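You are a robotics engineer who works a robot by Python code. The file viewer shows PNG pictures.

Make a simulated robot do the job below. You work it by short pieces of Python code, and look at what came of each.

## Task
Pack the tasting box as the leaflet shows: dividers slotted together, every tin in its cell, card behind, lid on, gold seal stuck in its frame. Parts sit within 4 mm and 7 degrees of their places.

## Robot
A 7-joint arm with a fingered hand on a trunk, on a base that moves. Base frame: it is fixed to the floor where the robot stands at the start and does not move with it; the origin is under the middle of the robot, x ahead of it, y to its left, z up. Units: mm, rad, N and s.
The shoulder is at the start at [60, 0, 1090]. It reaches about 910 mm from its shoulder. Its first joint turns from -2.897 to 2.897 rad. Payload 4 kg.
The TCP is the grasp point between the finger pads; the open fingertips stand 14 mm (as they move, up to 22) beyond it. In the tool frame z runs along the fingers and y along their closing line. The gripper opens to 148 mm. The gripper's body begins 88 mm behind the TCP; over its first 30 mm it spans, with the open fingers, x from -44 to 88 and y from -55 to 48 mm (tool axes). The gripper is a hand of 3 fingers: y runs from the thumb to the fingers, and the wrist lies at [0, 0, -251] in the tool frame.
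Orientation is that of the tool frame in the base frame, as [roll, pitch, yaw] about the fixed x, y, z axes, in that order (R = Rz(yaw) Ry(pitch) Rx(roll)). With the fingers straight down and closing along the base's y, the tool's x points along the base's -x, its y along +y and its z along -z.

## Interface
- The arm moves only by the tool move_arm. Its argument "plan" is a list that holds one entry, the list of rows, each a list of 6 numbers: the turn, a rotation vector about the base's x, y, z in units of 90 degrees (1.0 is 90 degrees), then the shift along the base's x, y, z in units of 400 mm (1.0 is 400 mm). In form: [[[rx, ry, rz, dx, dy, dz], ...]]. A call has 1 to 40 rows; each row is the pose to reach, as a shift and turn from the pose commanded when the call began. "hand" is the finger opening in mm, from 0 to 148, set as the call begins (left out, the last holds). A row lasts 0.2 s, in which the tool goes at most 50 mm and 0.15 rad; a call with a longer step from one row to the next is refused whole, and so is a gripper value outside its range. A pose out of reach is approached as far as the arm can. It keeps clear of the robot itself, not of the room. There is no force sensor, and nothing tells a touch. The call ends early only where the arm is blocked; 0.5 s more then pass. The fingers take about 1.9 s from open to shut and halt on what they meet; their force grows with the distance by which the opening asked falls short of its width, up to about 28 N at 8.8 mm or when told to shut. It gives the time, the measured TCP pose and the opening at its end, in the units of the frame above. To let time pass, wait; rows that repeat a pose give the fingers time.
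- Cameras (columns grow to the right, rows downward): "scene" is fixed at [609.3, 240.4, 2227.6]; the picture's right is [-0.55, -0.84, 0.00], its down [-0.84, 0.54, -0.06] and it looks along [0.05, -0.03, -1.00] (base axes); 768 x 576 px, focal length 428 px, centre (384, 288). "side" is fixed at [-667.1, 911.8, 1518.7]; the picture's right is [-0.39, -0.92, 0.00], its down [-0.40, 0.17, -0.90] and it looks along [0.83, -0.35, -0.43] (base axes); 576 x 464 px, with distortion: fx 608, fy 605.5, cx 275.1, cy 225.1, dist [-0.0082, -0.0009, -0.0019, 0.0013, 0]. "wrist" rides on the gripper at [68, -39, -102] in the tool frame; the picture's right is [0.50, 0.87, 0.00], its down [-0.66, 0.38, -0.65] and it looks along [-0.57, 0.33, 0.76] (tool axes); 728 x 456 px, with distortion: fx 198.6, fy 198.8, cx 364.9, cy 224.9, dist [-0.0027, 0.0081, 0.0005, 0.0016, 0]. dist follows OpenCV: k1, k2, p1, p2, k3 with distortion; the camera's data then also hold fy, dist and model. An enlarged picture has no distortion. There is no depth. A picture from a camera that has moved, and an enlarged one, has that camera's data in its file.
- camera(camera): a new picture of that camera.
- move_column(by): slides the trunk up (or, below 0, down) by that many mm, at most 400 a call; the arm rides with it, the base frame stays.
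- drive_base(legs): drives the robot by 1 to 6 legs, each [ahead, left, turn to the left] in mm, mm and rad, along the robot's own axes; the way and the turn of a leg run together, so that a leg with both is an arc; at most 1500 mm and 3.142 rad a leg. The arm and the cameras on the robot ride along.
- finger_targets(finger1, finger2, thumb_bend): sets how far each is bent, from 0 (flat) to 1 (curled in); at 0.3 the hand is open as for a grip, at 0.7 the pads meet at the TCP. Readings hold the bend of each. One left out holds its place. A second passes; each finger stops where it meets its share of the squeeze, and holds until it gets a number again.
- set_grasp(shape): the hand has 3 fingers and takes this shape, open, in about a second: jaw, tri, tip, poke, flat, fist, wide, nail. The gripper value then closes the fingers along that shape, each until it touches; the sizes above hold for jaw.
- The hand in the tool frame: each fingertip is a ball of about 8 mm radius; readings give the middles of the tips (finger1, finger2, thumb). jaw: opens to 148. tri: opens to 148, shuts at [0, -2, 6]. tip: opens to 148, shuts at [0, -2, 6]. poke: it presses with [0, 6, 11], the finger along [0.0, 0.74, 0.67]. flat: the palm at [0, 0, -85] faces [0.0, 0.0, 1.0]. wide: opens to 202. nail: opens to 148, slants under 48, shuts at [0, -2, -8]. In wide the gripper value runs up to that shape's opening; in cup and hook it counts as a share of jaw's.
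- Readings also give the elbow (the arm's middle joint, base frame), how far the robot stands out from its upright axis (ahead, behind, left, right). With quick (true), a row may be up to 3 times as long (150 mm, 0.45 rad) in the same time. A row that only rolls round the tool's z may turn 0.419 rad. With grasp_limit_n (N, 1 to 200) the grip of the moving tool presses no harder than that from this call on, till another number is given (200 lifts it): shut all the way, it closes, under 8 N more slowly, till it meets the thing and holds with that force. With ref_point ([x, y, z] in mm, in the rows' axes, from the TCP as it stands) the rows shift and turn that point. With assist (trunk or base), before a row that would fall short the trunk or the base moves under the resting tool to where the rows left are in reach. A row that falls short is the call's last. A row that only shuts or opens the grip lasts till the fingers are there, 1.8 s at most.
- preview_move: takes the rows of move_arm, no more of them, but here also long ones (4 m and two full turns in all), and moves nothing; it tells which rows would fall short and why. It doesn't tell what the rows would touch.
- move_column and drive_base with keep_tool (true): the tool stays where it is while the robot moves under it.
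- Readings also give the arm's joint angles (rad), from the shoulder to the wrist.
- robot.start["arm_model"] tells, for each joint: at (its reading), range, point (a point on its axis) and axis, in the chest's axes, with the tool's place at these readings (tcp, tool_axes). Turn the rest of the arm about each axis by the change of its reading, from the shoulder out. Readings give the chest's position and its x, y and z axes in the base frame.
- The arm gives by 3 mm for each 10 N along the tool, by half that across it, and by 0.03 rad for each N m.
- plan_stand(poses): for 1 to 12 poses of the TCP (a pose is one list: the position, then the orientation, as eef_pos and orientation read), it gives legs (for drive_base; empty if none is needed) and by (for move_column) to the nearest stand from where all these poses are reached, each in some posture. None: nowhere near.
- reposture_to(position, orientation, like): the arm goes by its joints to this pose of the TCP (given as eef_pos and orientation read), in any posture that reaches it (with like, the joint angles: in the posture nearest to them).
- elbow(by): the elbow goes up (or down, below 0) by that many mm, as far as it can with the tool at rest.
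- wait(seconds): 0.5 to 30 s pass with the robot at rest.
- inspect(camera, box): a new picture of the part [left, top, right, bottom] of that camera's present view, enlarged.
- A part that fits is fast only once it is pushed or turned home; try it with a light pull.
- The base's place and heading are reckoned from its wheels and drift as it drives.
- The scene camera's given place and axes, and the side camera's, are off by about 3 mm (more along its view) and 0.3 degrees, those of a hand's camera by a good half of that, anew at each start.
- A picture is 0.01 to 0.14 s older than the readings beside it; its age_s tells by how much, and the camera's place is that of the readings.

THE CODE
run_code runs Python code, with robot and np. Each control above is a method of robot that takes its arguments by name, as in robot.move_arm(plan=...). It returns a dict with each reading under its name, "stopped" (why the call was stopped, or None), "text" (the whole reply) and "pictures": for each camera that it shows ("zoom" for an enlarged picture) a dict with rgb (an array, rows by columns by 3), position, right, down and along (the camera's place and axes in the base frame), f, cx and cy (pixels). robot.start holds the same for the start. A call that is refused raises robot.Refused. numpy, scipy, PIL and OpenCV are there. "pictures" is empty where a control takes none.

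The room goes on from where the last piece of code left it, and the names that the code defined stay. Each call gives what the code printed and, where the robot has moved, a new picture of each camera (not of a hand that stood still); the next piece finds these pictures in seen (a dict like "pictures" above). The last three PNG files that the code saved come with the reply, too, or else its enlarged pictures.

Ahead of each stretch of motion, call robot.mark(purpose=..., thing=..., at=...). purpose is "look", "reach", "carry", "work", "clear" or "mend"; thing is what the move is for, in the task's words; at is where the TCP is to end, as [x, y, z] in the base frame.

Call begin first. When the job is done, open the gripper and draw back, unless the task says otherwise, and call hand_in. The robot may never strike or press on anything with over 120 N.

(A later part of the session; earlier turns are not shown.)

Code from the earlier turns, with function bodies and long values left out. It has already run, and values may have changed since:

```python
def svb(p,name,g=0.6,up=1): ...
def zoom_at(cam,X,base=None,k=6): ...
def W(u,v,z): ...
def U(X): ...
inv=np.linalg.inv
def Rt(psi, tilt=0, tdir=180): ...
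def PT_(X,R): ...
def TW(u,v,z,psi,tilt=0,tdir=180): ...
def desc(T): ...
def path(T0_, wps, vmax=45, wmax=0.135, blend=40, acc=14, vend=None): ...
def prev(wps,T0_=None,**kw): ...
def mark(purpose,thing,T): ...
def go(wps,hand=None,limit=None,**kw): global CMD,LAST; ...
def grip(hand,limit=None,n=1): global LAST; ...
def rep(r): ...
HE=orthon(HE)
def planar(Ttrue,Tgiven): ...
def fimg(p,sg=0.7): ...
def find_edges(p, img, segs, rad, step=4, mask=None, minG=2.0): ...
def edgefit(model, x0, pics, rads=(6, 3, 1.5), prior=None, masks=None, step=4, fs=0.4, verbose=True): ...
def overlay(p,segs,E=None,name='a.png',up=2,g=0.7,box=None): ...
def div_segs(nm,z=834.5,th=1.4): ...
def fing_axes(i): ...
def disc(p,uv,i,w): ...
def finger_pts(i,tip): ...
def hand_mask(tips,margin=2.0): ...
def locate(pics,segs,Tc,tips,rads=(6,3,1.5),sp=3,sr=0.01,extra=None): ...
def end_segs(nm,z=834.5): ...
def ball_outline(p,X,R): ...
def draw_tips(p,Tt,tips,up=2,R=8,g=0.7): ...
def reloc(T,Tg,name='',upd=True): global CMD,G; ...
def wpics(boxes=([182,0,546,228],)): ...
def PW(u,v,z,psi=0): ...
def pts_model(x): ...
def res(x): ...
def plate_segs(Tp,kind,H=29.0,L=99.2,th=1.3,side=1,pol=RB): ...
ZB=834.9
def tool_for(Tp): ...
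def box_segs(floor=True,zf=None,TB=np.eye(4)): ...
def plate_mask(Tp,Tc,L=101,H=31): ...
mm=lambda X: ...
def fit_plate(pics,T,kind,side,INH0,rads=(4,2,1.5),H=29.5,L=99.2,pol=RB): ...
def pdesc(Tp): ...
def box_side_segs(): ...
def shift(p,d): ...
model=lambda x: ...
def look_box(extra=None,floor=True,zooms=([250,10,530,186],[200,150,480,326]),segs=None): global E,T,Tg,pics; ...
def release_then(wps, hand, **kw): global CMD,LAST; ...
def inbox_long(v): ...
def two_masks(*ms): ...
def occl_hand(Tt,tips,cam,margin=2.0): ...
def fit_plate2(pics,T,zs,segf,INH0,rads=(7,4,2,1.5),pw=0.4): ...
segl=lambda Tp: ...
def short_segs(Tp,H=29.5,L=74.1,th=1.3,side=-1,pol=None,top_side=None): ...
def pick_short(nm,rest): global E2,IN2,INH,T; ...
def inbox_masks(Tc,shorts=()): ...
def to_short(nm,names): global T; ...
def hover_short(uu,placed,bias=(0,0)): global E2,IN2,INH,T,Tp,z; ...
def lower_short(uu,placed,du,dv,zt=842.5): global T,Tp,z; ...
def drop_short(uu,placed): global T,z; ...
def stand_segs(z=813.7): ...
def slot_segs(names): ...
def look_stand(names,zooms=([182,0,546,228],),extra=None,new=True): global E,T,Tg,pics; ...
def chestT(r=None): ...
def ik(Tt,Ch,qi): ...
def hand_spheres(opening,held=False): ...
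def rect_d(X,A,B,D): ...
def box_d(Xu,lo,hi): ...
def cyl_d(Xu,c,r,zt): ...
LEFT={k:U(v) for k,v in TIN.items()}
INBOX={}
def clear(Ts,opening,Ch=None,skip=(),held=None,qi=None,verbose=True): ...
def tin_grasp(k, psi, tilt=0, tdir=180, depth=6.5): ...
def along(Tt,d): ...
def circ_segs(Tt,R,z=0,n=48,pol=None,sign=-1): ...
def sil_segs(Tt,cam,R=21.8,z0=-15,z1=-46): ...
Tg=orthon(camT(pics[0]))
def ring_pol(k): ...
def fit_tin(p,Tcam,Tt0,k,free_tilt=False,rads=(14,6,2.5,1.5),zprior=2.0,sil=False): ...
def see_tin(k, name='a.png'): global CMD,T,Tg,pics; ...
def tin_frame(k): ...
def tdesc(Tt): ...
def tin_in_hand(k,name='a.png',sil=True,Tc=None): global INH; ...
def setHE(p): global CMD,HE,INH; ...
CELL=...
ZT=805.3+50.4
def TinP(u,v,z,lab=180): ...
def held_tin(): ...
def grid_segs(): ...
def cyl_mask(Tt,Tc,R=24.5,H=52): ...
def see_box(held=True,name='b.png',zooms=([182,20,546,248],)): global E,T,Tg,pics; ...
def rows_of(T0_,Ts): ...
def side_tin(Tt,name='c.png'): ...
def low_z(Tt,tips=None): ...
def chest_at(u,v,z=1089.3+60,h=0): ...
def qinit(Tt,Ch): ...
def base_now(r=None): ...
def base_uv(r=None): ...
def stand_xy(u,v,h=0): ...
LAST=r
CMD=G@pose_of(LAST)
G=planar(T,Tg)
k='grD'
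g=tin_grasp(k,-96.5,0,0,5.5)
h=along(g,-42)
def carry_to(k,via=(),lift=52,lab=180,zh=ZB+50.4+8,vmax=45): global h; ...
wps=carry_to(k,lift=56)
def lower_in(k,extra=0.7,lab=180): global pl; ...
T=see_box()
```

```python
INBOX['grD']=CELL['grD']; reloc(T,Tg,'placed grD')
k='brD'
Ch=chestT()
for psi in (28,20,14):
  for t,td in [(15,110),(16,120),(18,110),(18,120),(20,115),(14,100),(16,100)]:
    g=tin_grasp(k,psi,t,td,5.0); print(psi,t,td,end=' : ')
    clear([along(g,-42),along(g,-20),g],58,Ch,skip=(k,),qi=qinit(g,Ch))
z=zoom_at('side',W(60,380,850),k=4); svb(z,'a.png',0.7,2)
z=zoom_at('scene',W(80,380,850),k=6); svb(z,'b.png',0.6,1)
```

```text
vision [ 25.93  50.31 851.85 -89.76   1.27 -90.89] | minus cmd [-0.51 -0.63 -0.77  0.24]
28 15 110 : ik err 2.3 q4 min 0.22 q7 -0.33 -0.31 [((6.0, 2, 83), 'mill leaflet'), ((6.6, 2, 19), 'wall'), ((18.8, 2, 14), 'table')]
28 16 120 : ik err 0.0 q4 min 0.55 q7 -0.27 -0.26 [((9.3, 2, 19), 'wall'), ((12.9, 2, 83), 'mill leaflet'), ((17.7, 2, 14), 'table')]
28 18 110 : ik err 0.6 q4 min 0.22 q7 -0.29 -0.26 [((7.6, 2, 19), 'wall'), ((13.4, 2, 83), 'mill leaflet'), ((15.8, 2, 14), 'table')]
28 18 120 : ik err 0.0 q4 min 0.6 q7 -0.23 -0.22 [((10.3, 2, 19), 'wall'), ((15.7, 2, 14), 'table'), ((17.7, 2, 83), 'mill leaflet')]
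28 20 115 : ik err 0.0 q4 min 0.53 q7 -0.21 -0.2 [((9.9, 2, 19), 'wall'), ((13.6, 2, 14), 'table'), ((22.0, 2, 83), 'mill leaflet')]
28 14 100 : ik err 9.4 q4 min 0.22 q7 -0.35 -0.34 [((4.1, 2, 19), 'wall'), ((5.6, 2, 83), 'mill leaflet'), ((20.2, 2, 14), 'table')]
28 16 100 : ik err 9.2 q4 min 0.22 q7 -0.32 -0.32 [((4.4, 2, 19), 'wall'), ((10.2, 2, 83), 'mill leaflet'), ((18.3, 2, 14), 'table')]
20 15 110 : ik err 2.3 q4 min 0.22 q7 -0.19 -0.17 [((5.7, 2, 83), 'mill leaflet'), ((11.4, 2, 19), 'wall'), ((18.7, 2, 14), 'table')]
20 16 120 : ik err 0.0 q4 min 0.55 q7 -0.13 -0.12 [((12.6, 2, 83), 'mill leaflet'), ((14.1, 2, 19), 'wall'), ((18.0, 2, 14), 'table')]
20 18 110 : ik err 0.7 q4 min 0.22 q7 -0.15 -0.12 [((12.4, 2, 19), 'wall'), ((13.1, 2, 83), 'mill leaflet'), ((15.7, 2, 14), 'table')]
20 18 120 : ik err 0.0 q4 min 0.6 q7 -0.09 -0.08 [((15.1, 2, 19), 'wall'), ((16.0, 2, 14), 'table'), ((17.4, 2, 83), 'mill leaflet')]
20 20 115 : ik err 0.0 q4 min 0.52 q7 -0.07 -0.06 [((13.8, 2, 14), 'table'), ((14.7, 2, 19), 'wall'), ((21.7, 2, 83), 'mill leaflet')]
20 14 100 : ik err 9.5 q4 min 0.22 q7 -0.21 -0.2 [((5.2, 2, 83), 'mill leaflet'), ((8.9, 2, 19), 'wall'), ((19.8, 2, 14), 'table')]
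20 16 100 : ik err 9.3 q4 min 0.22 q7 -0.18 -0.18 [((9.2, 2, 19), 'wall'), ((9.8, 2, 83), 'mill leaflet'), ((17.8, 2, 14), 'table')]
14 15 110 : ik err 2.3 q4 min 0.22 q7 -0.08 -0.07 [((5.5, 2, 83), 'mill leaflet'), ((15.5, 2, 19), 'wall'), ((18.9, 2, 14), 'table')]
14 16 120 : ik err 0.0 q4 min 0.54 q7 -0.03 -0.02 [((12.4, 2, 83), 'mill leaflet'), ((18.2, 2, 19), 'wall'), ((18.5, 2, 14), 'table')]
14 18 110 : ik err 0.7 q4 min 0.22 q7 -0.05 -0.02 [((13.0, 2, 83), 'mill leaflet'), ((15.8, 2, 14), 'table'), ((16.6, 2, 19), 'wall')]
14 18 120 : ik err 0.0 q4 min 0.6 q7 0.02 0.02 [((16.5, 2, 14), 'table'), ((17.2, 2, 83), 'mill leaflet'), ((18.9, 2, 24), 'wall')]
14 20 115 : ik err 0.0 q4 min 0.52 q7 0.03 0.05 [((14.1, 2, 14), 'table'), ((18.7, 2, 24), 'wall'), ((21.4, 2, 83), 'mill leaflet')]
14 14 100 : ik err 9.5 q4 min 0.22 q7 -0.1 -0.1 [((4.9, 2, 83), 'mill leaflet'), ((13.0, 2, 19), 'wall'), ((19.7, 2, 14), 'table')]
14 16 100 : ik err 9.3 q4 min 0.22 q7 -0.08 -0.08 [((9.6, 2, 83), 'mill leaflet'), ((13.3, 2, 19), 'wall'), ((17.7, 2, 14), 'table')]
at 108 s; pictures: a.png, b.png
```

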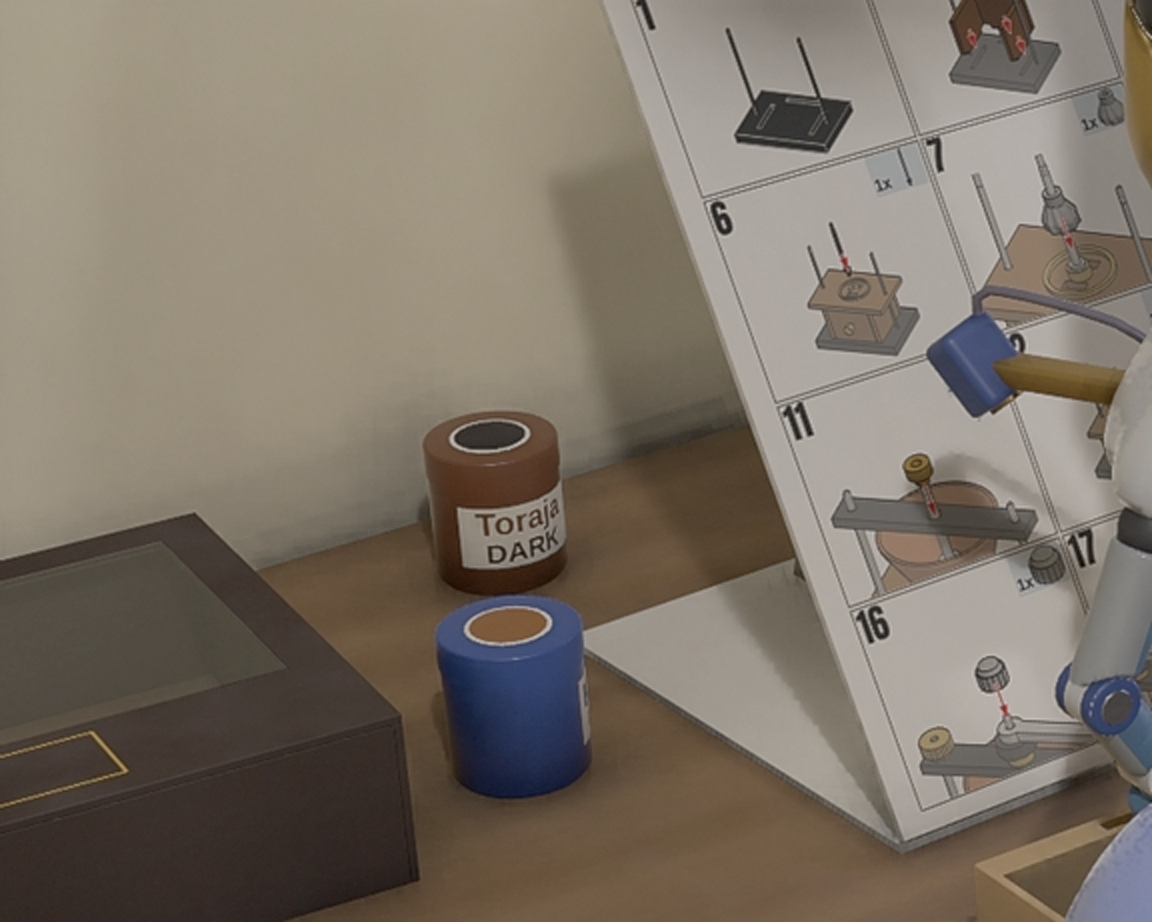

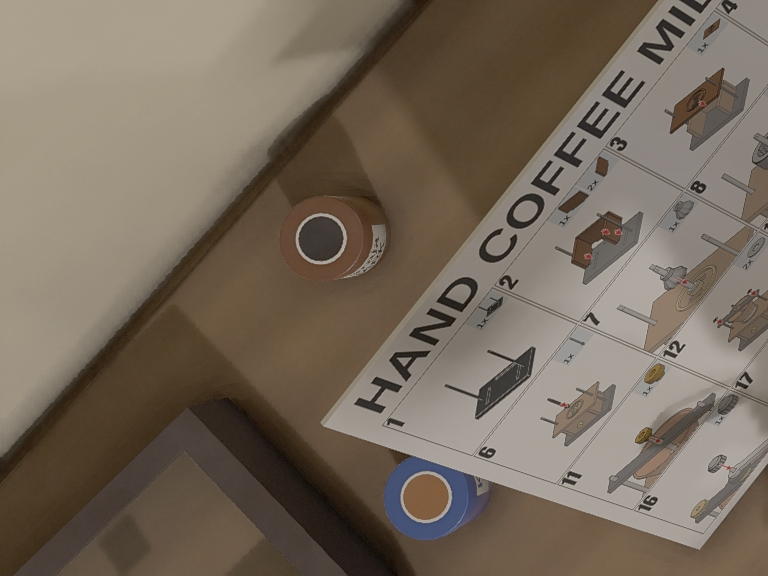

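```python
g=tin_grasp(k,20,14.5,125,4.5); h=along(g,-40); print(desc(g),desc(h))
up=CMD.copy(); up[2,3]+=34
wps=[(up,22),TW(165,110,915,-50,6,100),TW(190,270,925,0,12,115),TW(150,375,905,17,14.5,125),(h,25)]
Ts=path(CMD,wps,blend=[15,60,50,25]); print(len(Ts))
Q=clear(Ts,58,skip=('grD',))
print(robot.preview_move(plan=[rows_of(CMD,Ts+[g])])['text'])
```

```text
[ 81.89 414.83 843.75  20.    14.5  125.  ] [ 90.09 409.09 882.47  20.    14.5  125.  ]
21
ik err 0.0 q4 min 0.7 q7 -0.14 1.39 [((10.4, 0, 29), 'box'), ((12.0, 0, 14), 'rdD'), ((18.1, 20, 14), 'brD'), ((20.1, 20, 19), 'wall'), ((26.0, 17, 14), 'lid')]
every row is in reach
fingertips at the last pose, as now bent (base frame): [[839.0, 659.0, 836.0], [866.0, 622.0, 847.0], [819.0, 617.0, 839.0]]
at 108 s; pictures: scene, wrist, side
```

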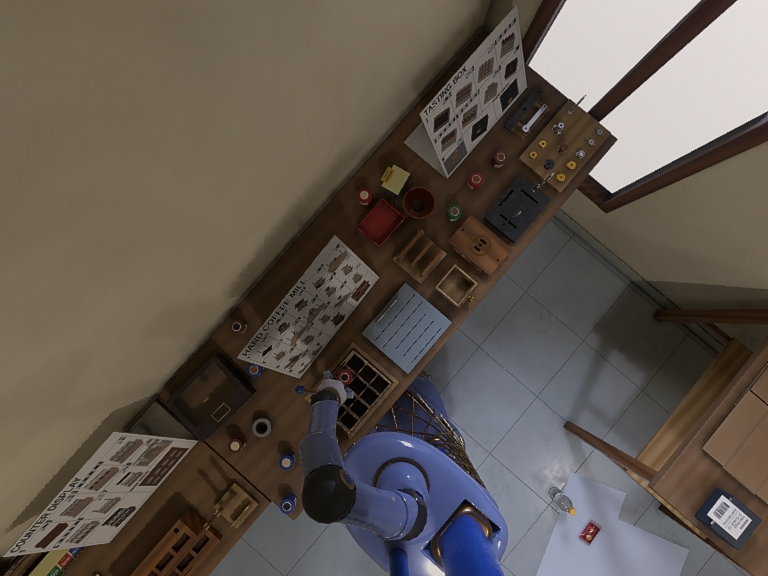

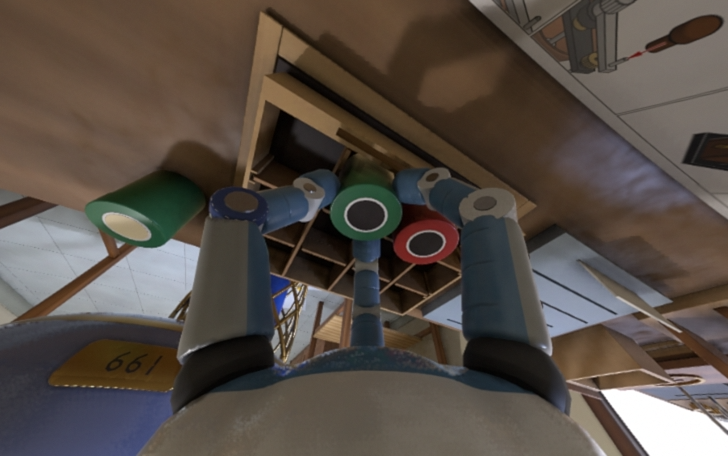

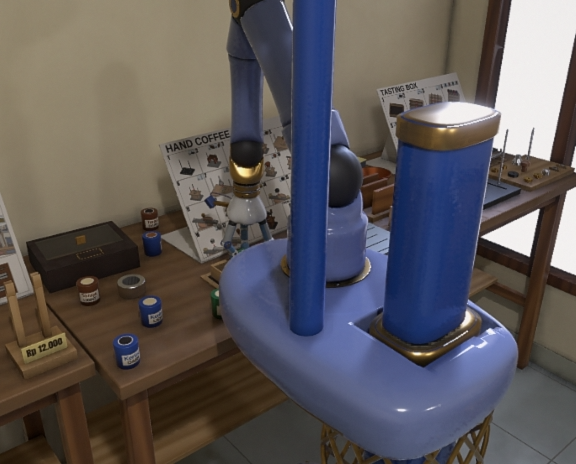

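```python
mark('clear','green dark tin',up)
grip(54)
mark('reach','brown dark tin',g)
go(wps,blend=[15,60,50,25],hand=62)
T=see_tin(k); reloc(T,Tg,'hover brD')
print(U((G@np.r_[LAST['elbow'],1])[:3]))
z=zoom_at('side',W(110,350,980),k=2.5); svb(z,'b.png',0.7,2)
z=zoom_at('scene',W(0,0,850),k=6); svb(z,'c.png',0.6,1)
```

```text
t 109.2 read [ 24.47  48.17 852.6  -89.92   1.54 -98.47] cmd [ 25.93  50.31 851.85 -89.76   1.27] open 53.8 tips [[28.7, 17.3, 6.0], [-30.1, 16.6, 6.5], [-0.5, -33.2, 6.0]] q [0.058, 0.585, -0.145, 2.34, 0.45, 0.244, 0.951] stop None
t 113.9 read [ 89.15 406.08 881.    19.59  14.12 123.55] cmd [ 90.09 409.09 882.47  20.    14.5 ] open 62.6 tips [[33.3, 19.5, 5.9], [-33.8, 18.7, 7.0], [0.1, -39.9, 5.9]] q [-0.099, 1.262, -0.007, 0.703, -0.239, 1.072, -0.143] stop None
tin fit n 96 med 0.07 shift [ 1.86 -1.38  0.26] tilt [-0.04 -2.24]
tin fit n 96 med 0.12 shift [-0.82  1.23 -1.39] tilt [-0.05  1.53]
tin offset [ 1.04 -0.16 -1.13]
vision [ 89.05 409.24 883.6   20.    14.5  125.  ] | minus cmd [-1.04  0.16  1.13  0.  ]
[ 108.13   64.72 1218.  ]
at 114 s; pictures: scene, wrist, side, a.png, b.png, c.png
```

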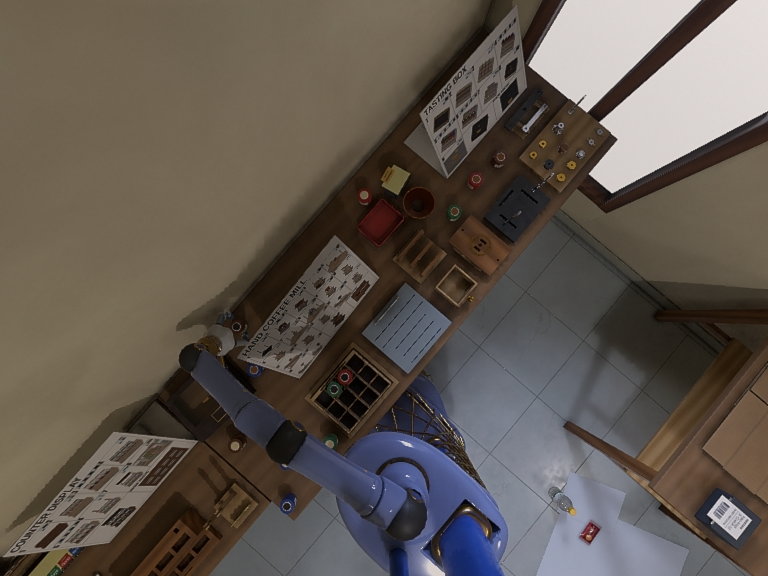

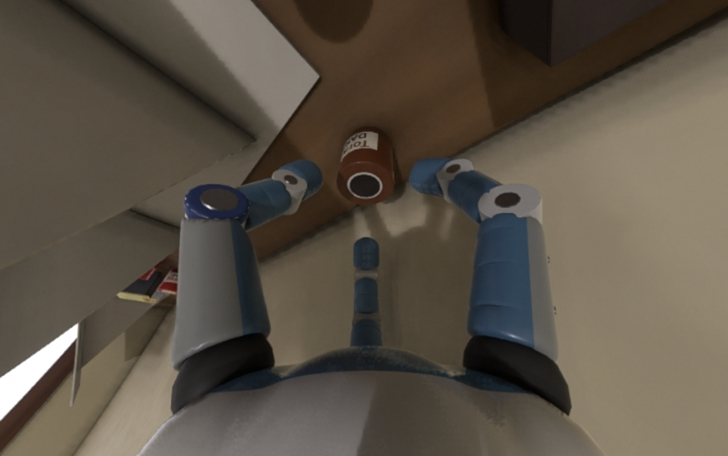

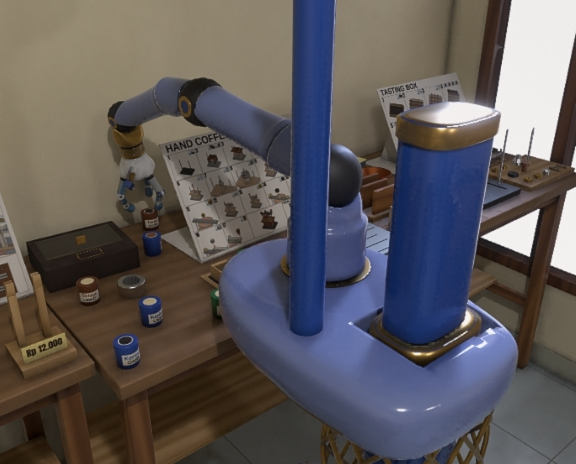

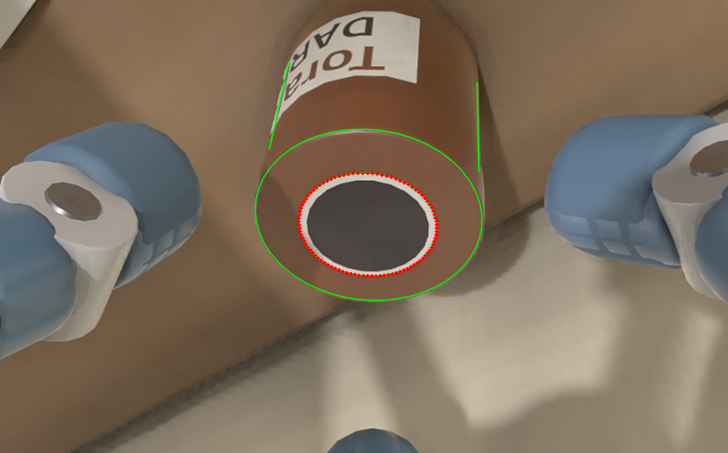

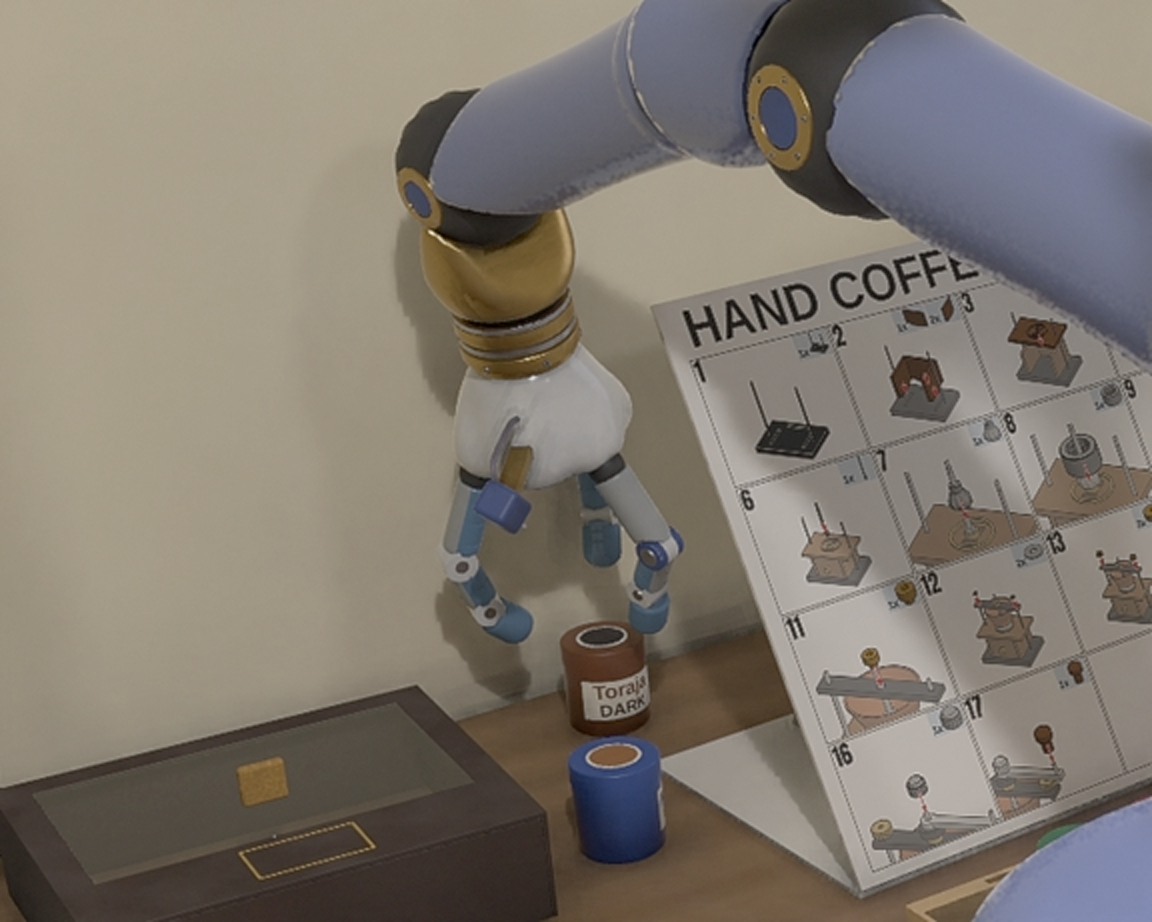

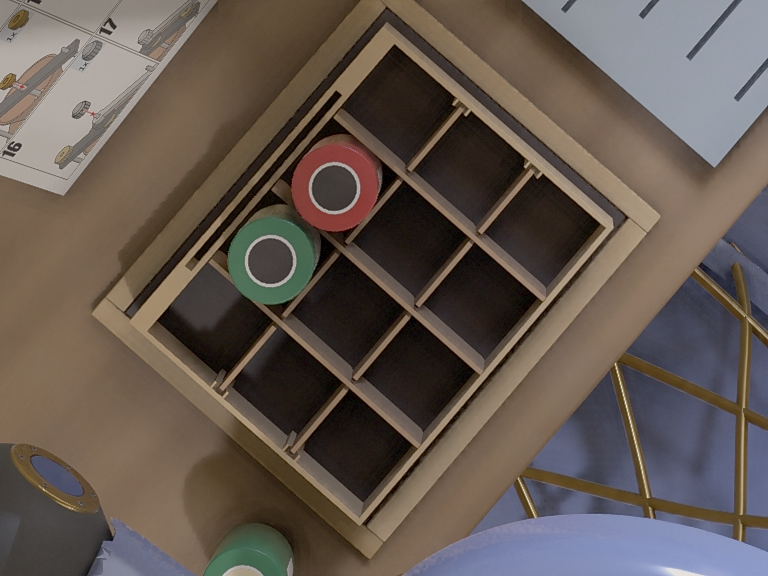

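```python
go([(g,18)])
INH=inv(CMD)@tin_frame(k)
grip(30,limit=14)
Tt=tin_in_hand(k)
z=zoom_at('side',W(110,350,950),k=2.5); svb(z,'b.png',0.7,2)
```

```text
t 115.2 read [ 80.11 413.47 842.1   19.59  14.17 123.49] cmd [ 81.89 414.83 843.75  20.    14.5 ] open 62.6 tips [[33.3, 19.5, 5.9], [-33.8, 18.7, 7.0], [0.1, -39.9, 5.9]] q [-0.087, 1.377, -0.007, 0.593, -0.239, 1.065, -0.152] stop None
t 116.3 read [ 80.18 413.59 842.1   19.59  14.17 123.49] cmd [ 81.89 414.83 843.75  20.    14.5 ] open 43.1 tips [[23.4, 14.0, 5.7], [-24.5, 14.1, 4.5], [0.4, -28.0, 4.2]] q [-0.087, 1.377, -0.007, 0.595, -0.239, 1.063, -0.152] stop None
tin fit n 96 med 0.05 shift [ 1.56 -1.19  1.35] tilt [2.93 3.24]
tin fit n 96 med 0.12 shift [-0.35  0.7  -0.47] tilt [2.02 2.37]
tin now [ 81.97 415.13 851.31   2.1   -2.3  178.04] in hand [-1.86  0.8  -7.29] axis [-0.2   0.04 -0.98]
at 116 s; pictures: scene, wrist, side, a.png, b.png
```

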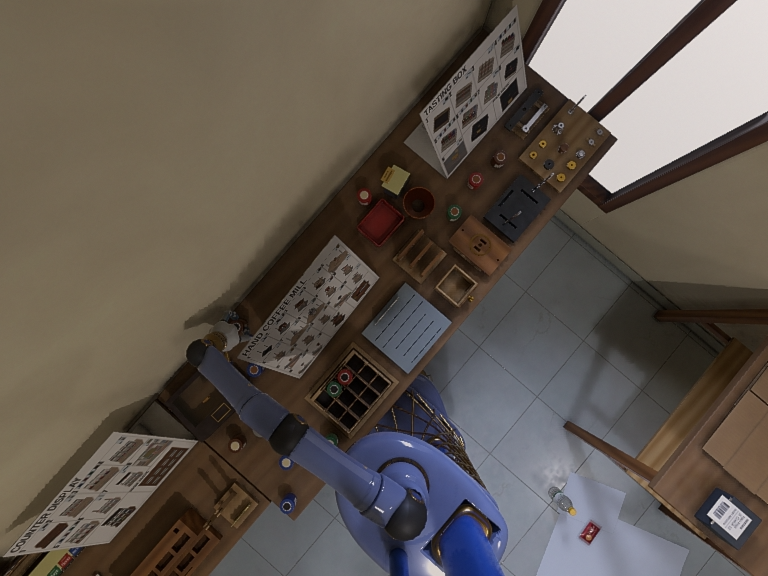

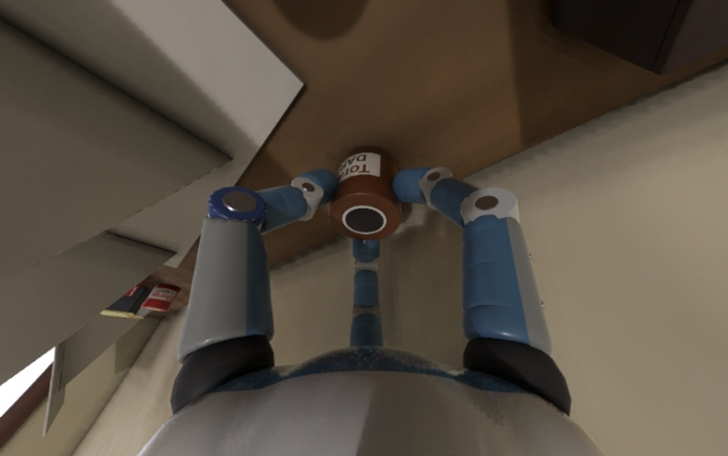

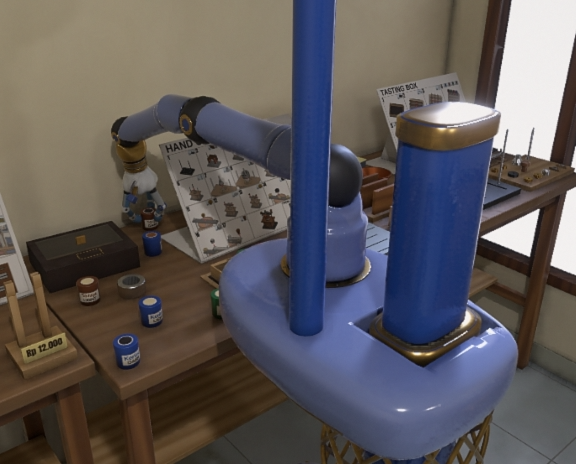

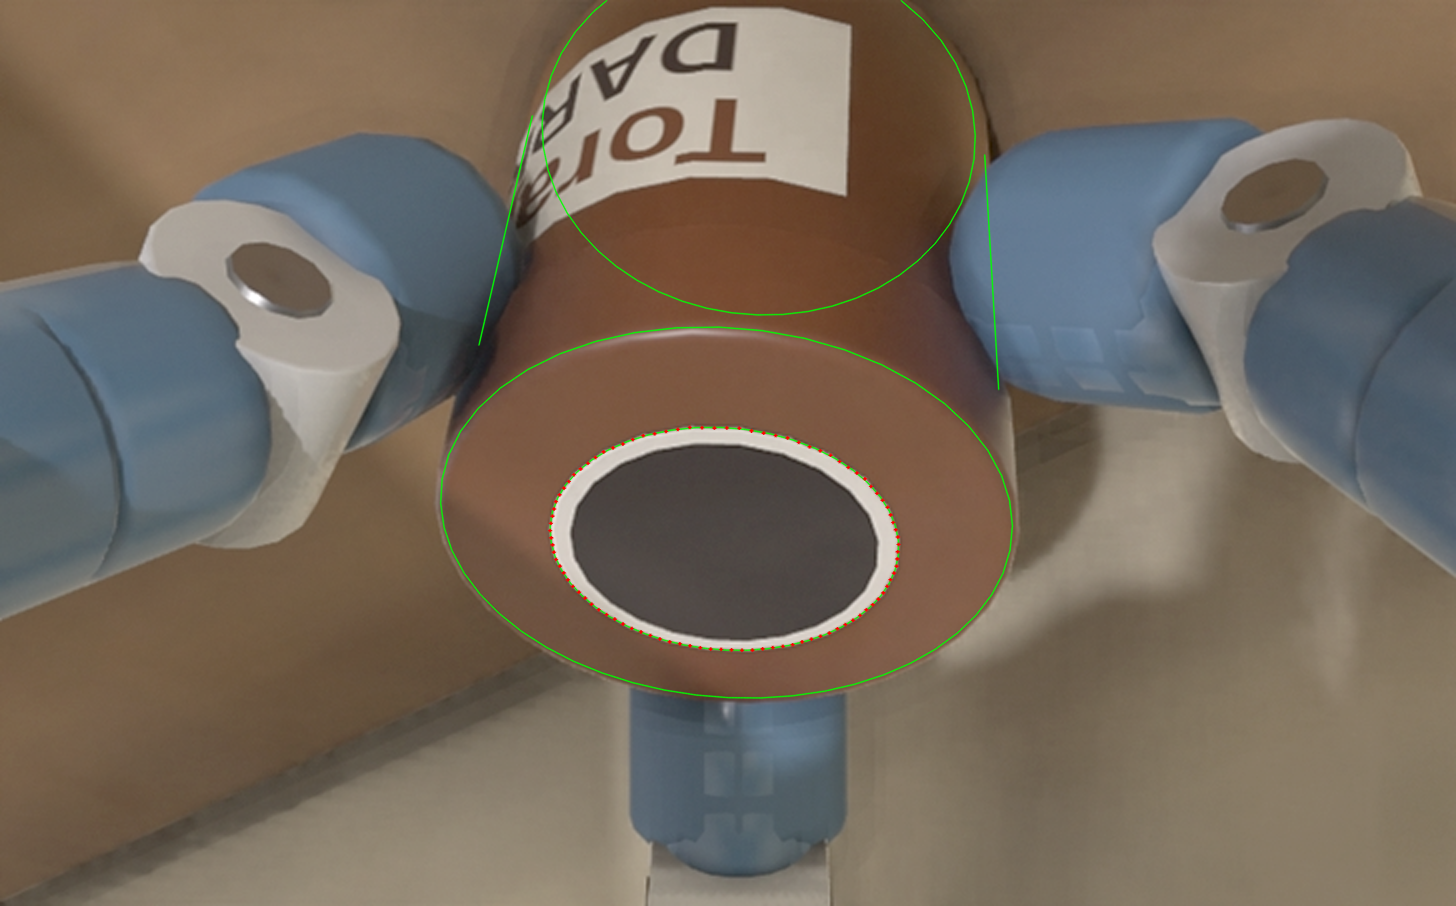

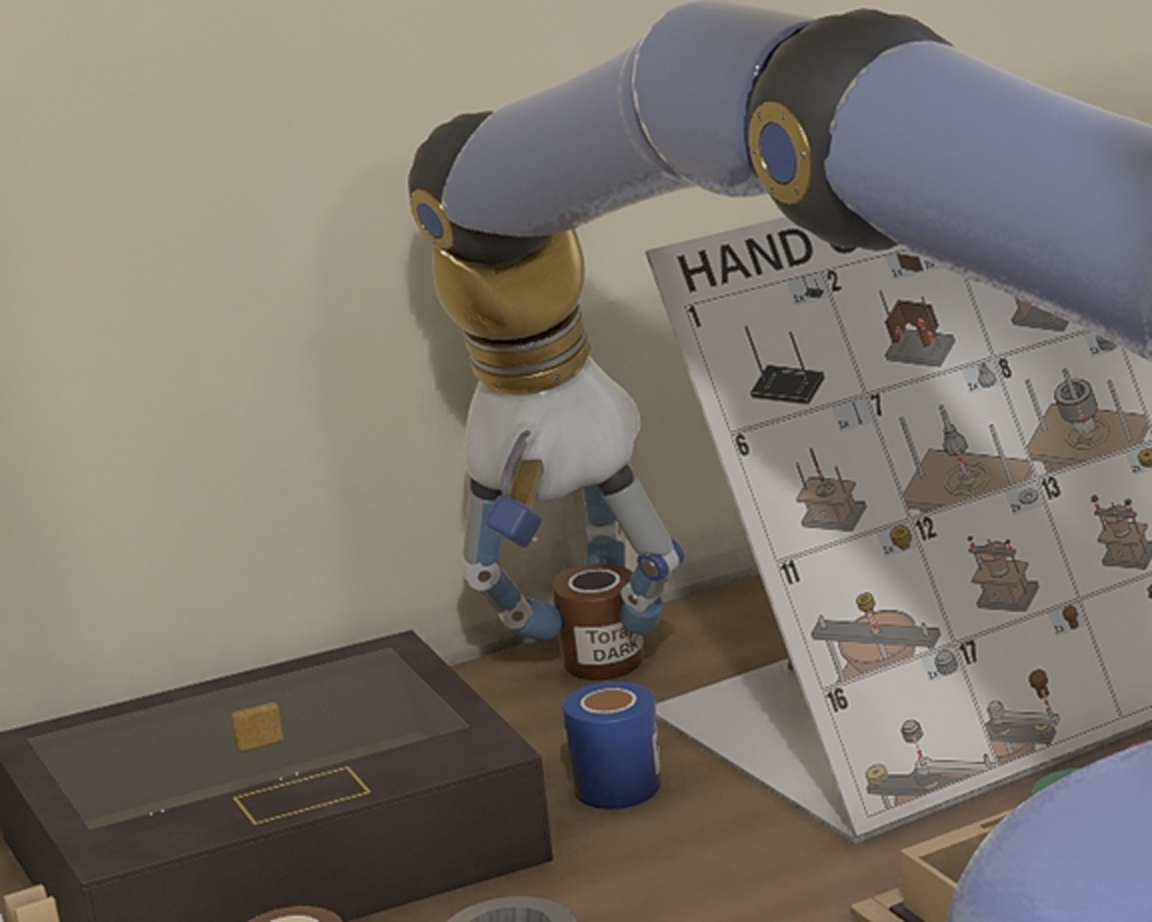

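```python
LEFT.pop(k,None); c=CELL[k]; h=tool_for(TinP(c[0],c[1],ZB+50.4+9,182)); pre=h.copy(); pre[2,3]+=12
wps=[(TW(92,408,885,20,14.5,125),22),TW(150,372,925,20,14,125),TW(180,260,930,21,13,125),TW(160,120,920,22,12,127),pre,(h,15)]
bl=[15,30,50,50,12]
Ts=path(CMD,wps,blend=bl); clear(Ts,43,held=held_tin()); print(desc(h))
mark('carry','brown dark tin',tool_for(TinP(*CELL[k],ZT)))
go(wps,blend=bl)
T=see_box(); Tt=tin_in_hand(k,Tc=T); reloc(T,Tg,'over cell brD')
```

```text
ik err 0.0 q4 min 0.65 q7 -0.14 0.56 [((5.4, 14, 81), 'grD'), ((7.3, 14, 79), 'box'), ((9.1, 0, 86), 'table'), ((17.4, 0, 19), 'wall'), ((21.2, 0, 93), 'mill leaflet'), ((26.4, 7, 85), 'lid')]
[ 76.46  49.98 886.76  24.09  11.48 125.66]
t 119.8 read [ 75.16  49.51 886.2   23.51  11.01 125.27] cmd [ 76.46  49.98 886.76  24.09  11.48] open 43.3 tips [[24.5, 12.8, 5.2], [-23.8, 12.8, 4.3], [0.4, -28.0, 4.2]] q [-0.33, 0.452, -0.216, 2.454, -0.454, 0.173, 0.169] stop None
edgefit n [376, 253] med 0.323
tool [ 76.59  49.78 886.35  23.45  10.99 124.78] minus cmd [ 0.14 -0.2  -0.41 -0.64]
tin fit n 96 med 0.04 shift [ 0.67 -0.8   0.45] tilt [1.57 1.5 ]
tin fit n 96 med 0.13 shift [-0.33  0.71 -0.55] tilt [0.89 0.59]
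tin now [ 76.72  50.36 893.79   0.5   -0.29 181.36] in hand [-1.5   0.85 -7.26] axis [-0.18  0.04 -0.98]
vision [ 76.59  49.78 886.35  23.45  10.99 124.78] | minus cmd [ 0.14 -0.2  -0.41 -0.64]
at 120 s; pictures: scene, wrist, side, b.png, a.png
```

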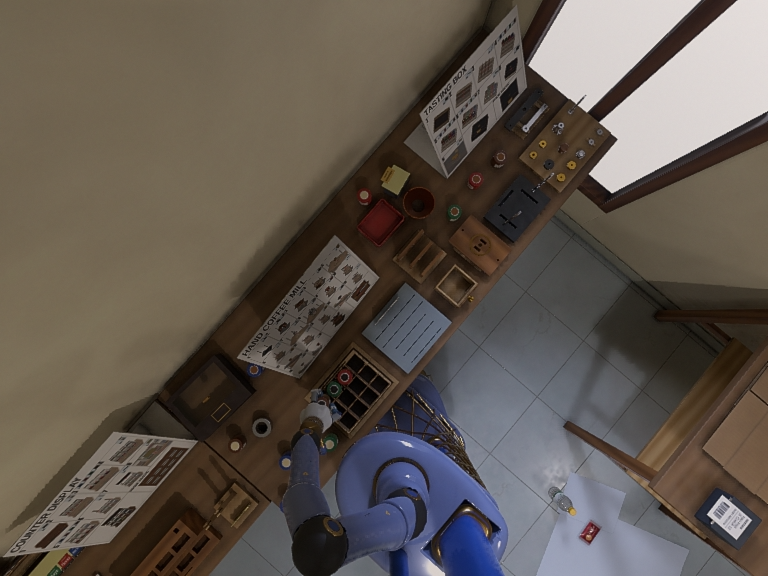

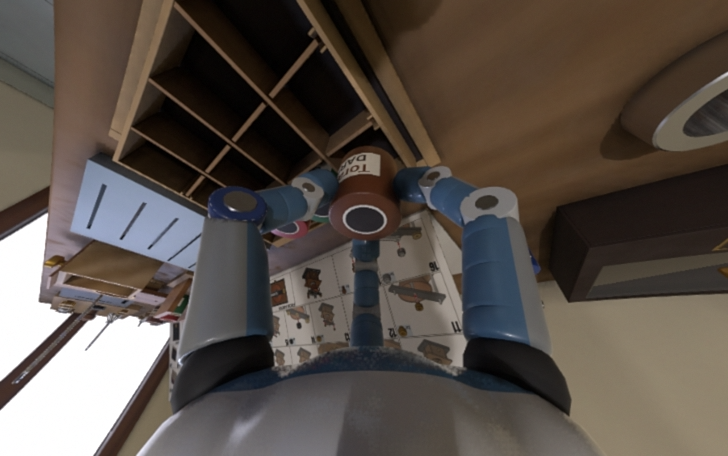

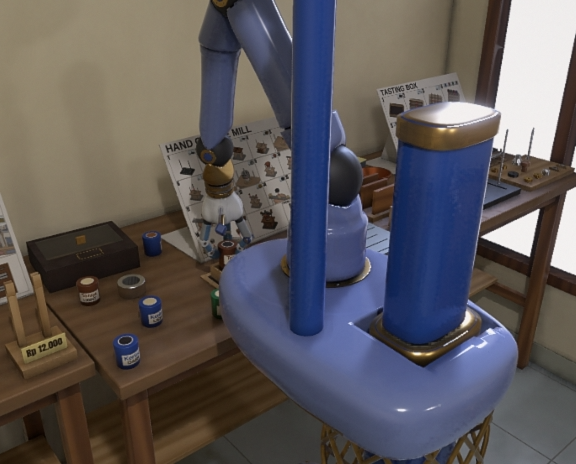

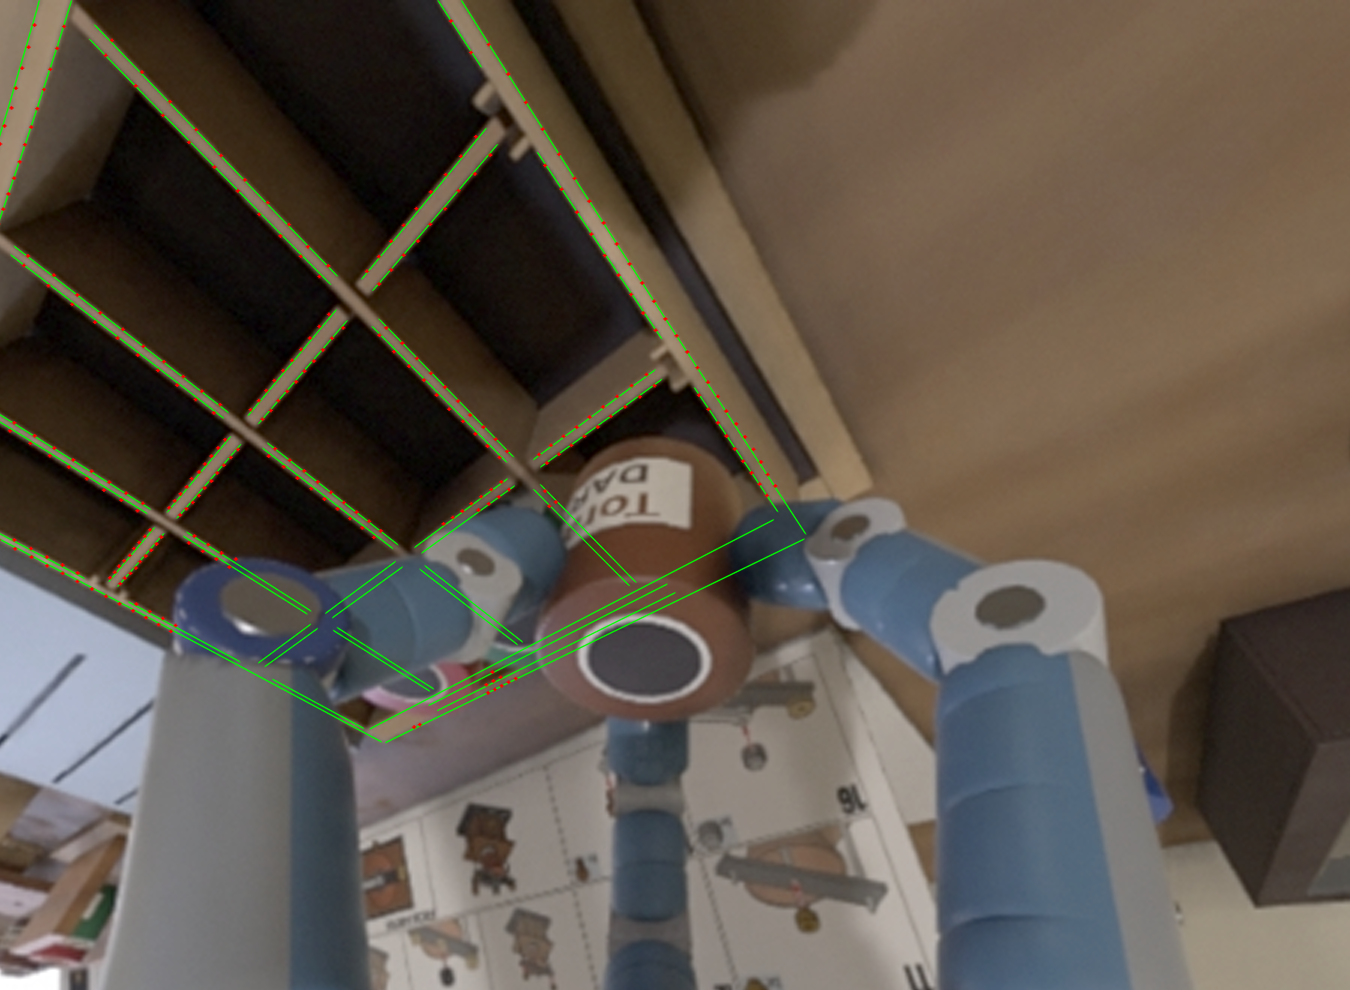

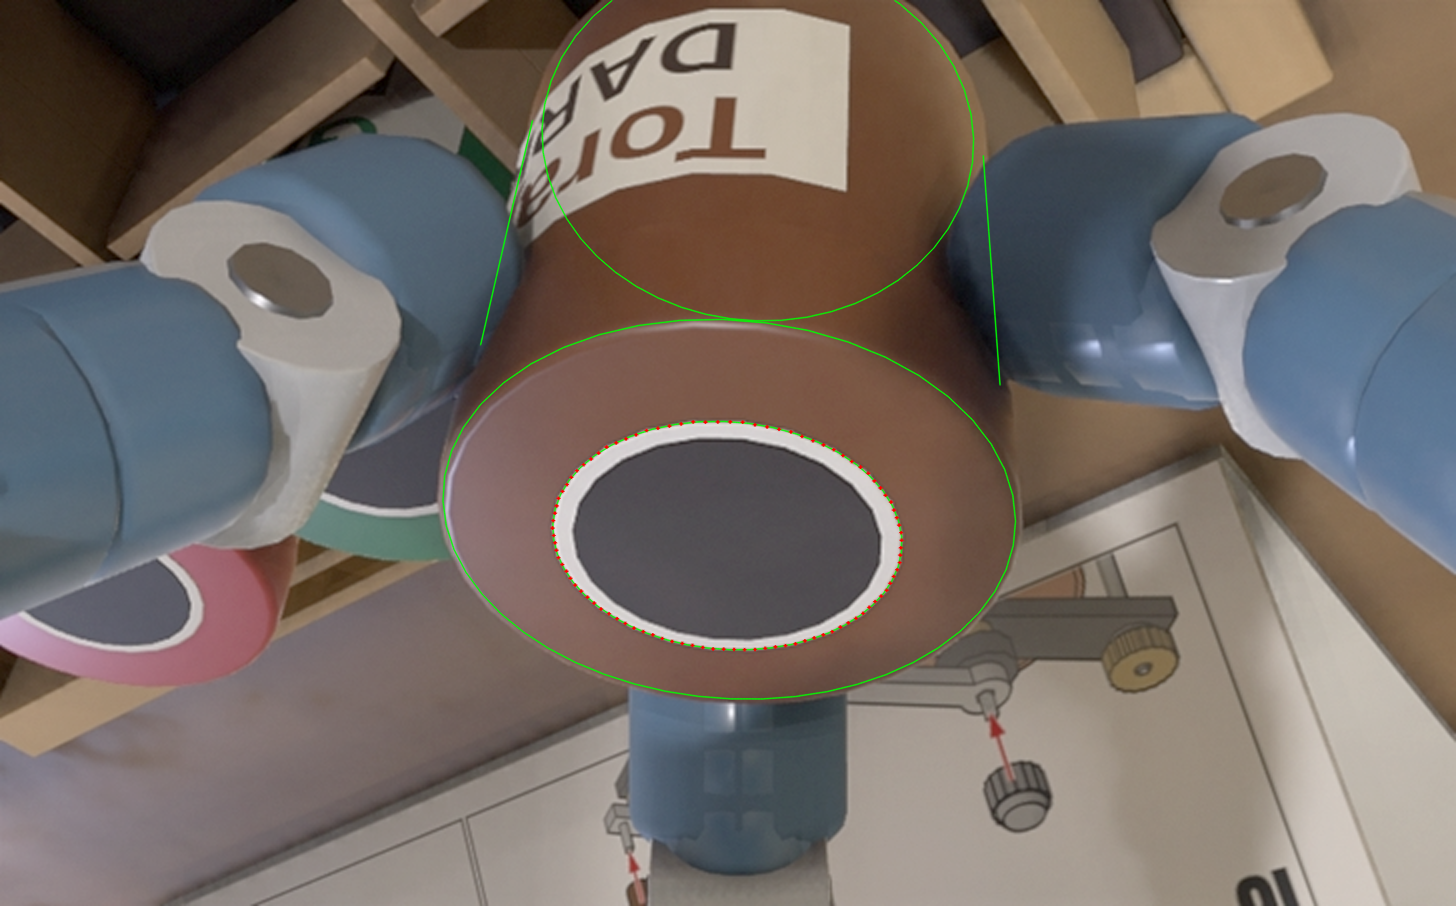

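```python
lower_in(k,extra=0.0,lab=181.4)
T=see_box(); Tt=tin_in_hand(k,Tc=T); print(low_z(T@inv(HE)))
```

```text
lift 7.122724763621363
t 121.0 read [ 73.32  49.74 855.23  23.52  10.48 123.68] cmd [ 76.24  49.99 855.39  23.49  10.42] open 43.3 tips [[24.5, 12.8, 5.2], [-23.8, 12.8, 4.3], [0.4, -28.0, 4.2]] q [-0.351, 0.569, -0.244, 2.436, -0.457, 0.077, 0.19] stop None
edgefit n [318, 157] med 0.335
tool [ 76.51  49.68 854.58  23.39  10.35 123.22] minus cmd [ 0.28 -0.31 -0.81 -0.09]
tin fit n 96 med 0.04 shift [ 0.38 -0.76  0.62] tilt [0.56 0.86]
tin fit n 96 med 0.13 shift [-0.38  0.77 -0.63] tilt [0.08 0.06]
tin now [ 76.59  50.34 862.     0.2    0.24 181.28] in hand [-1.49  0.86 -7.24] axis [-0.18  0.04 -0.98]
[845.52 854.96 849.52]
at 121 s; pictures: scene, wrist, side, b.png, a.png
```

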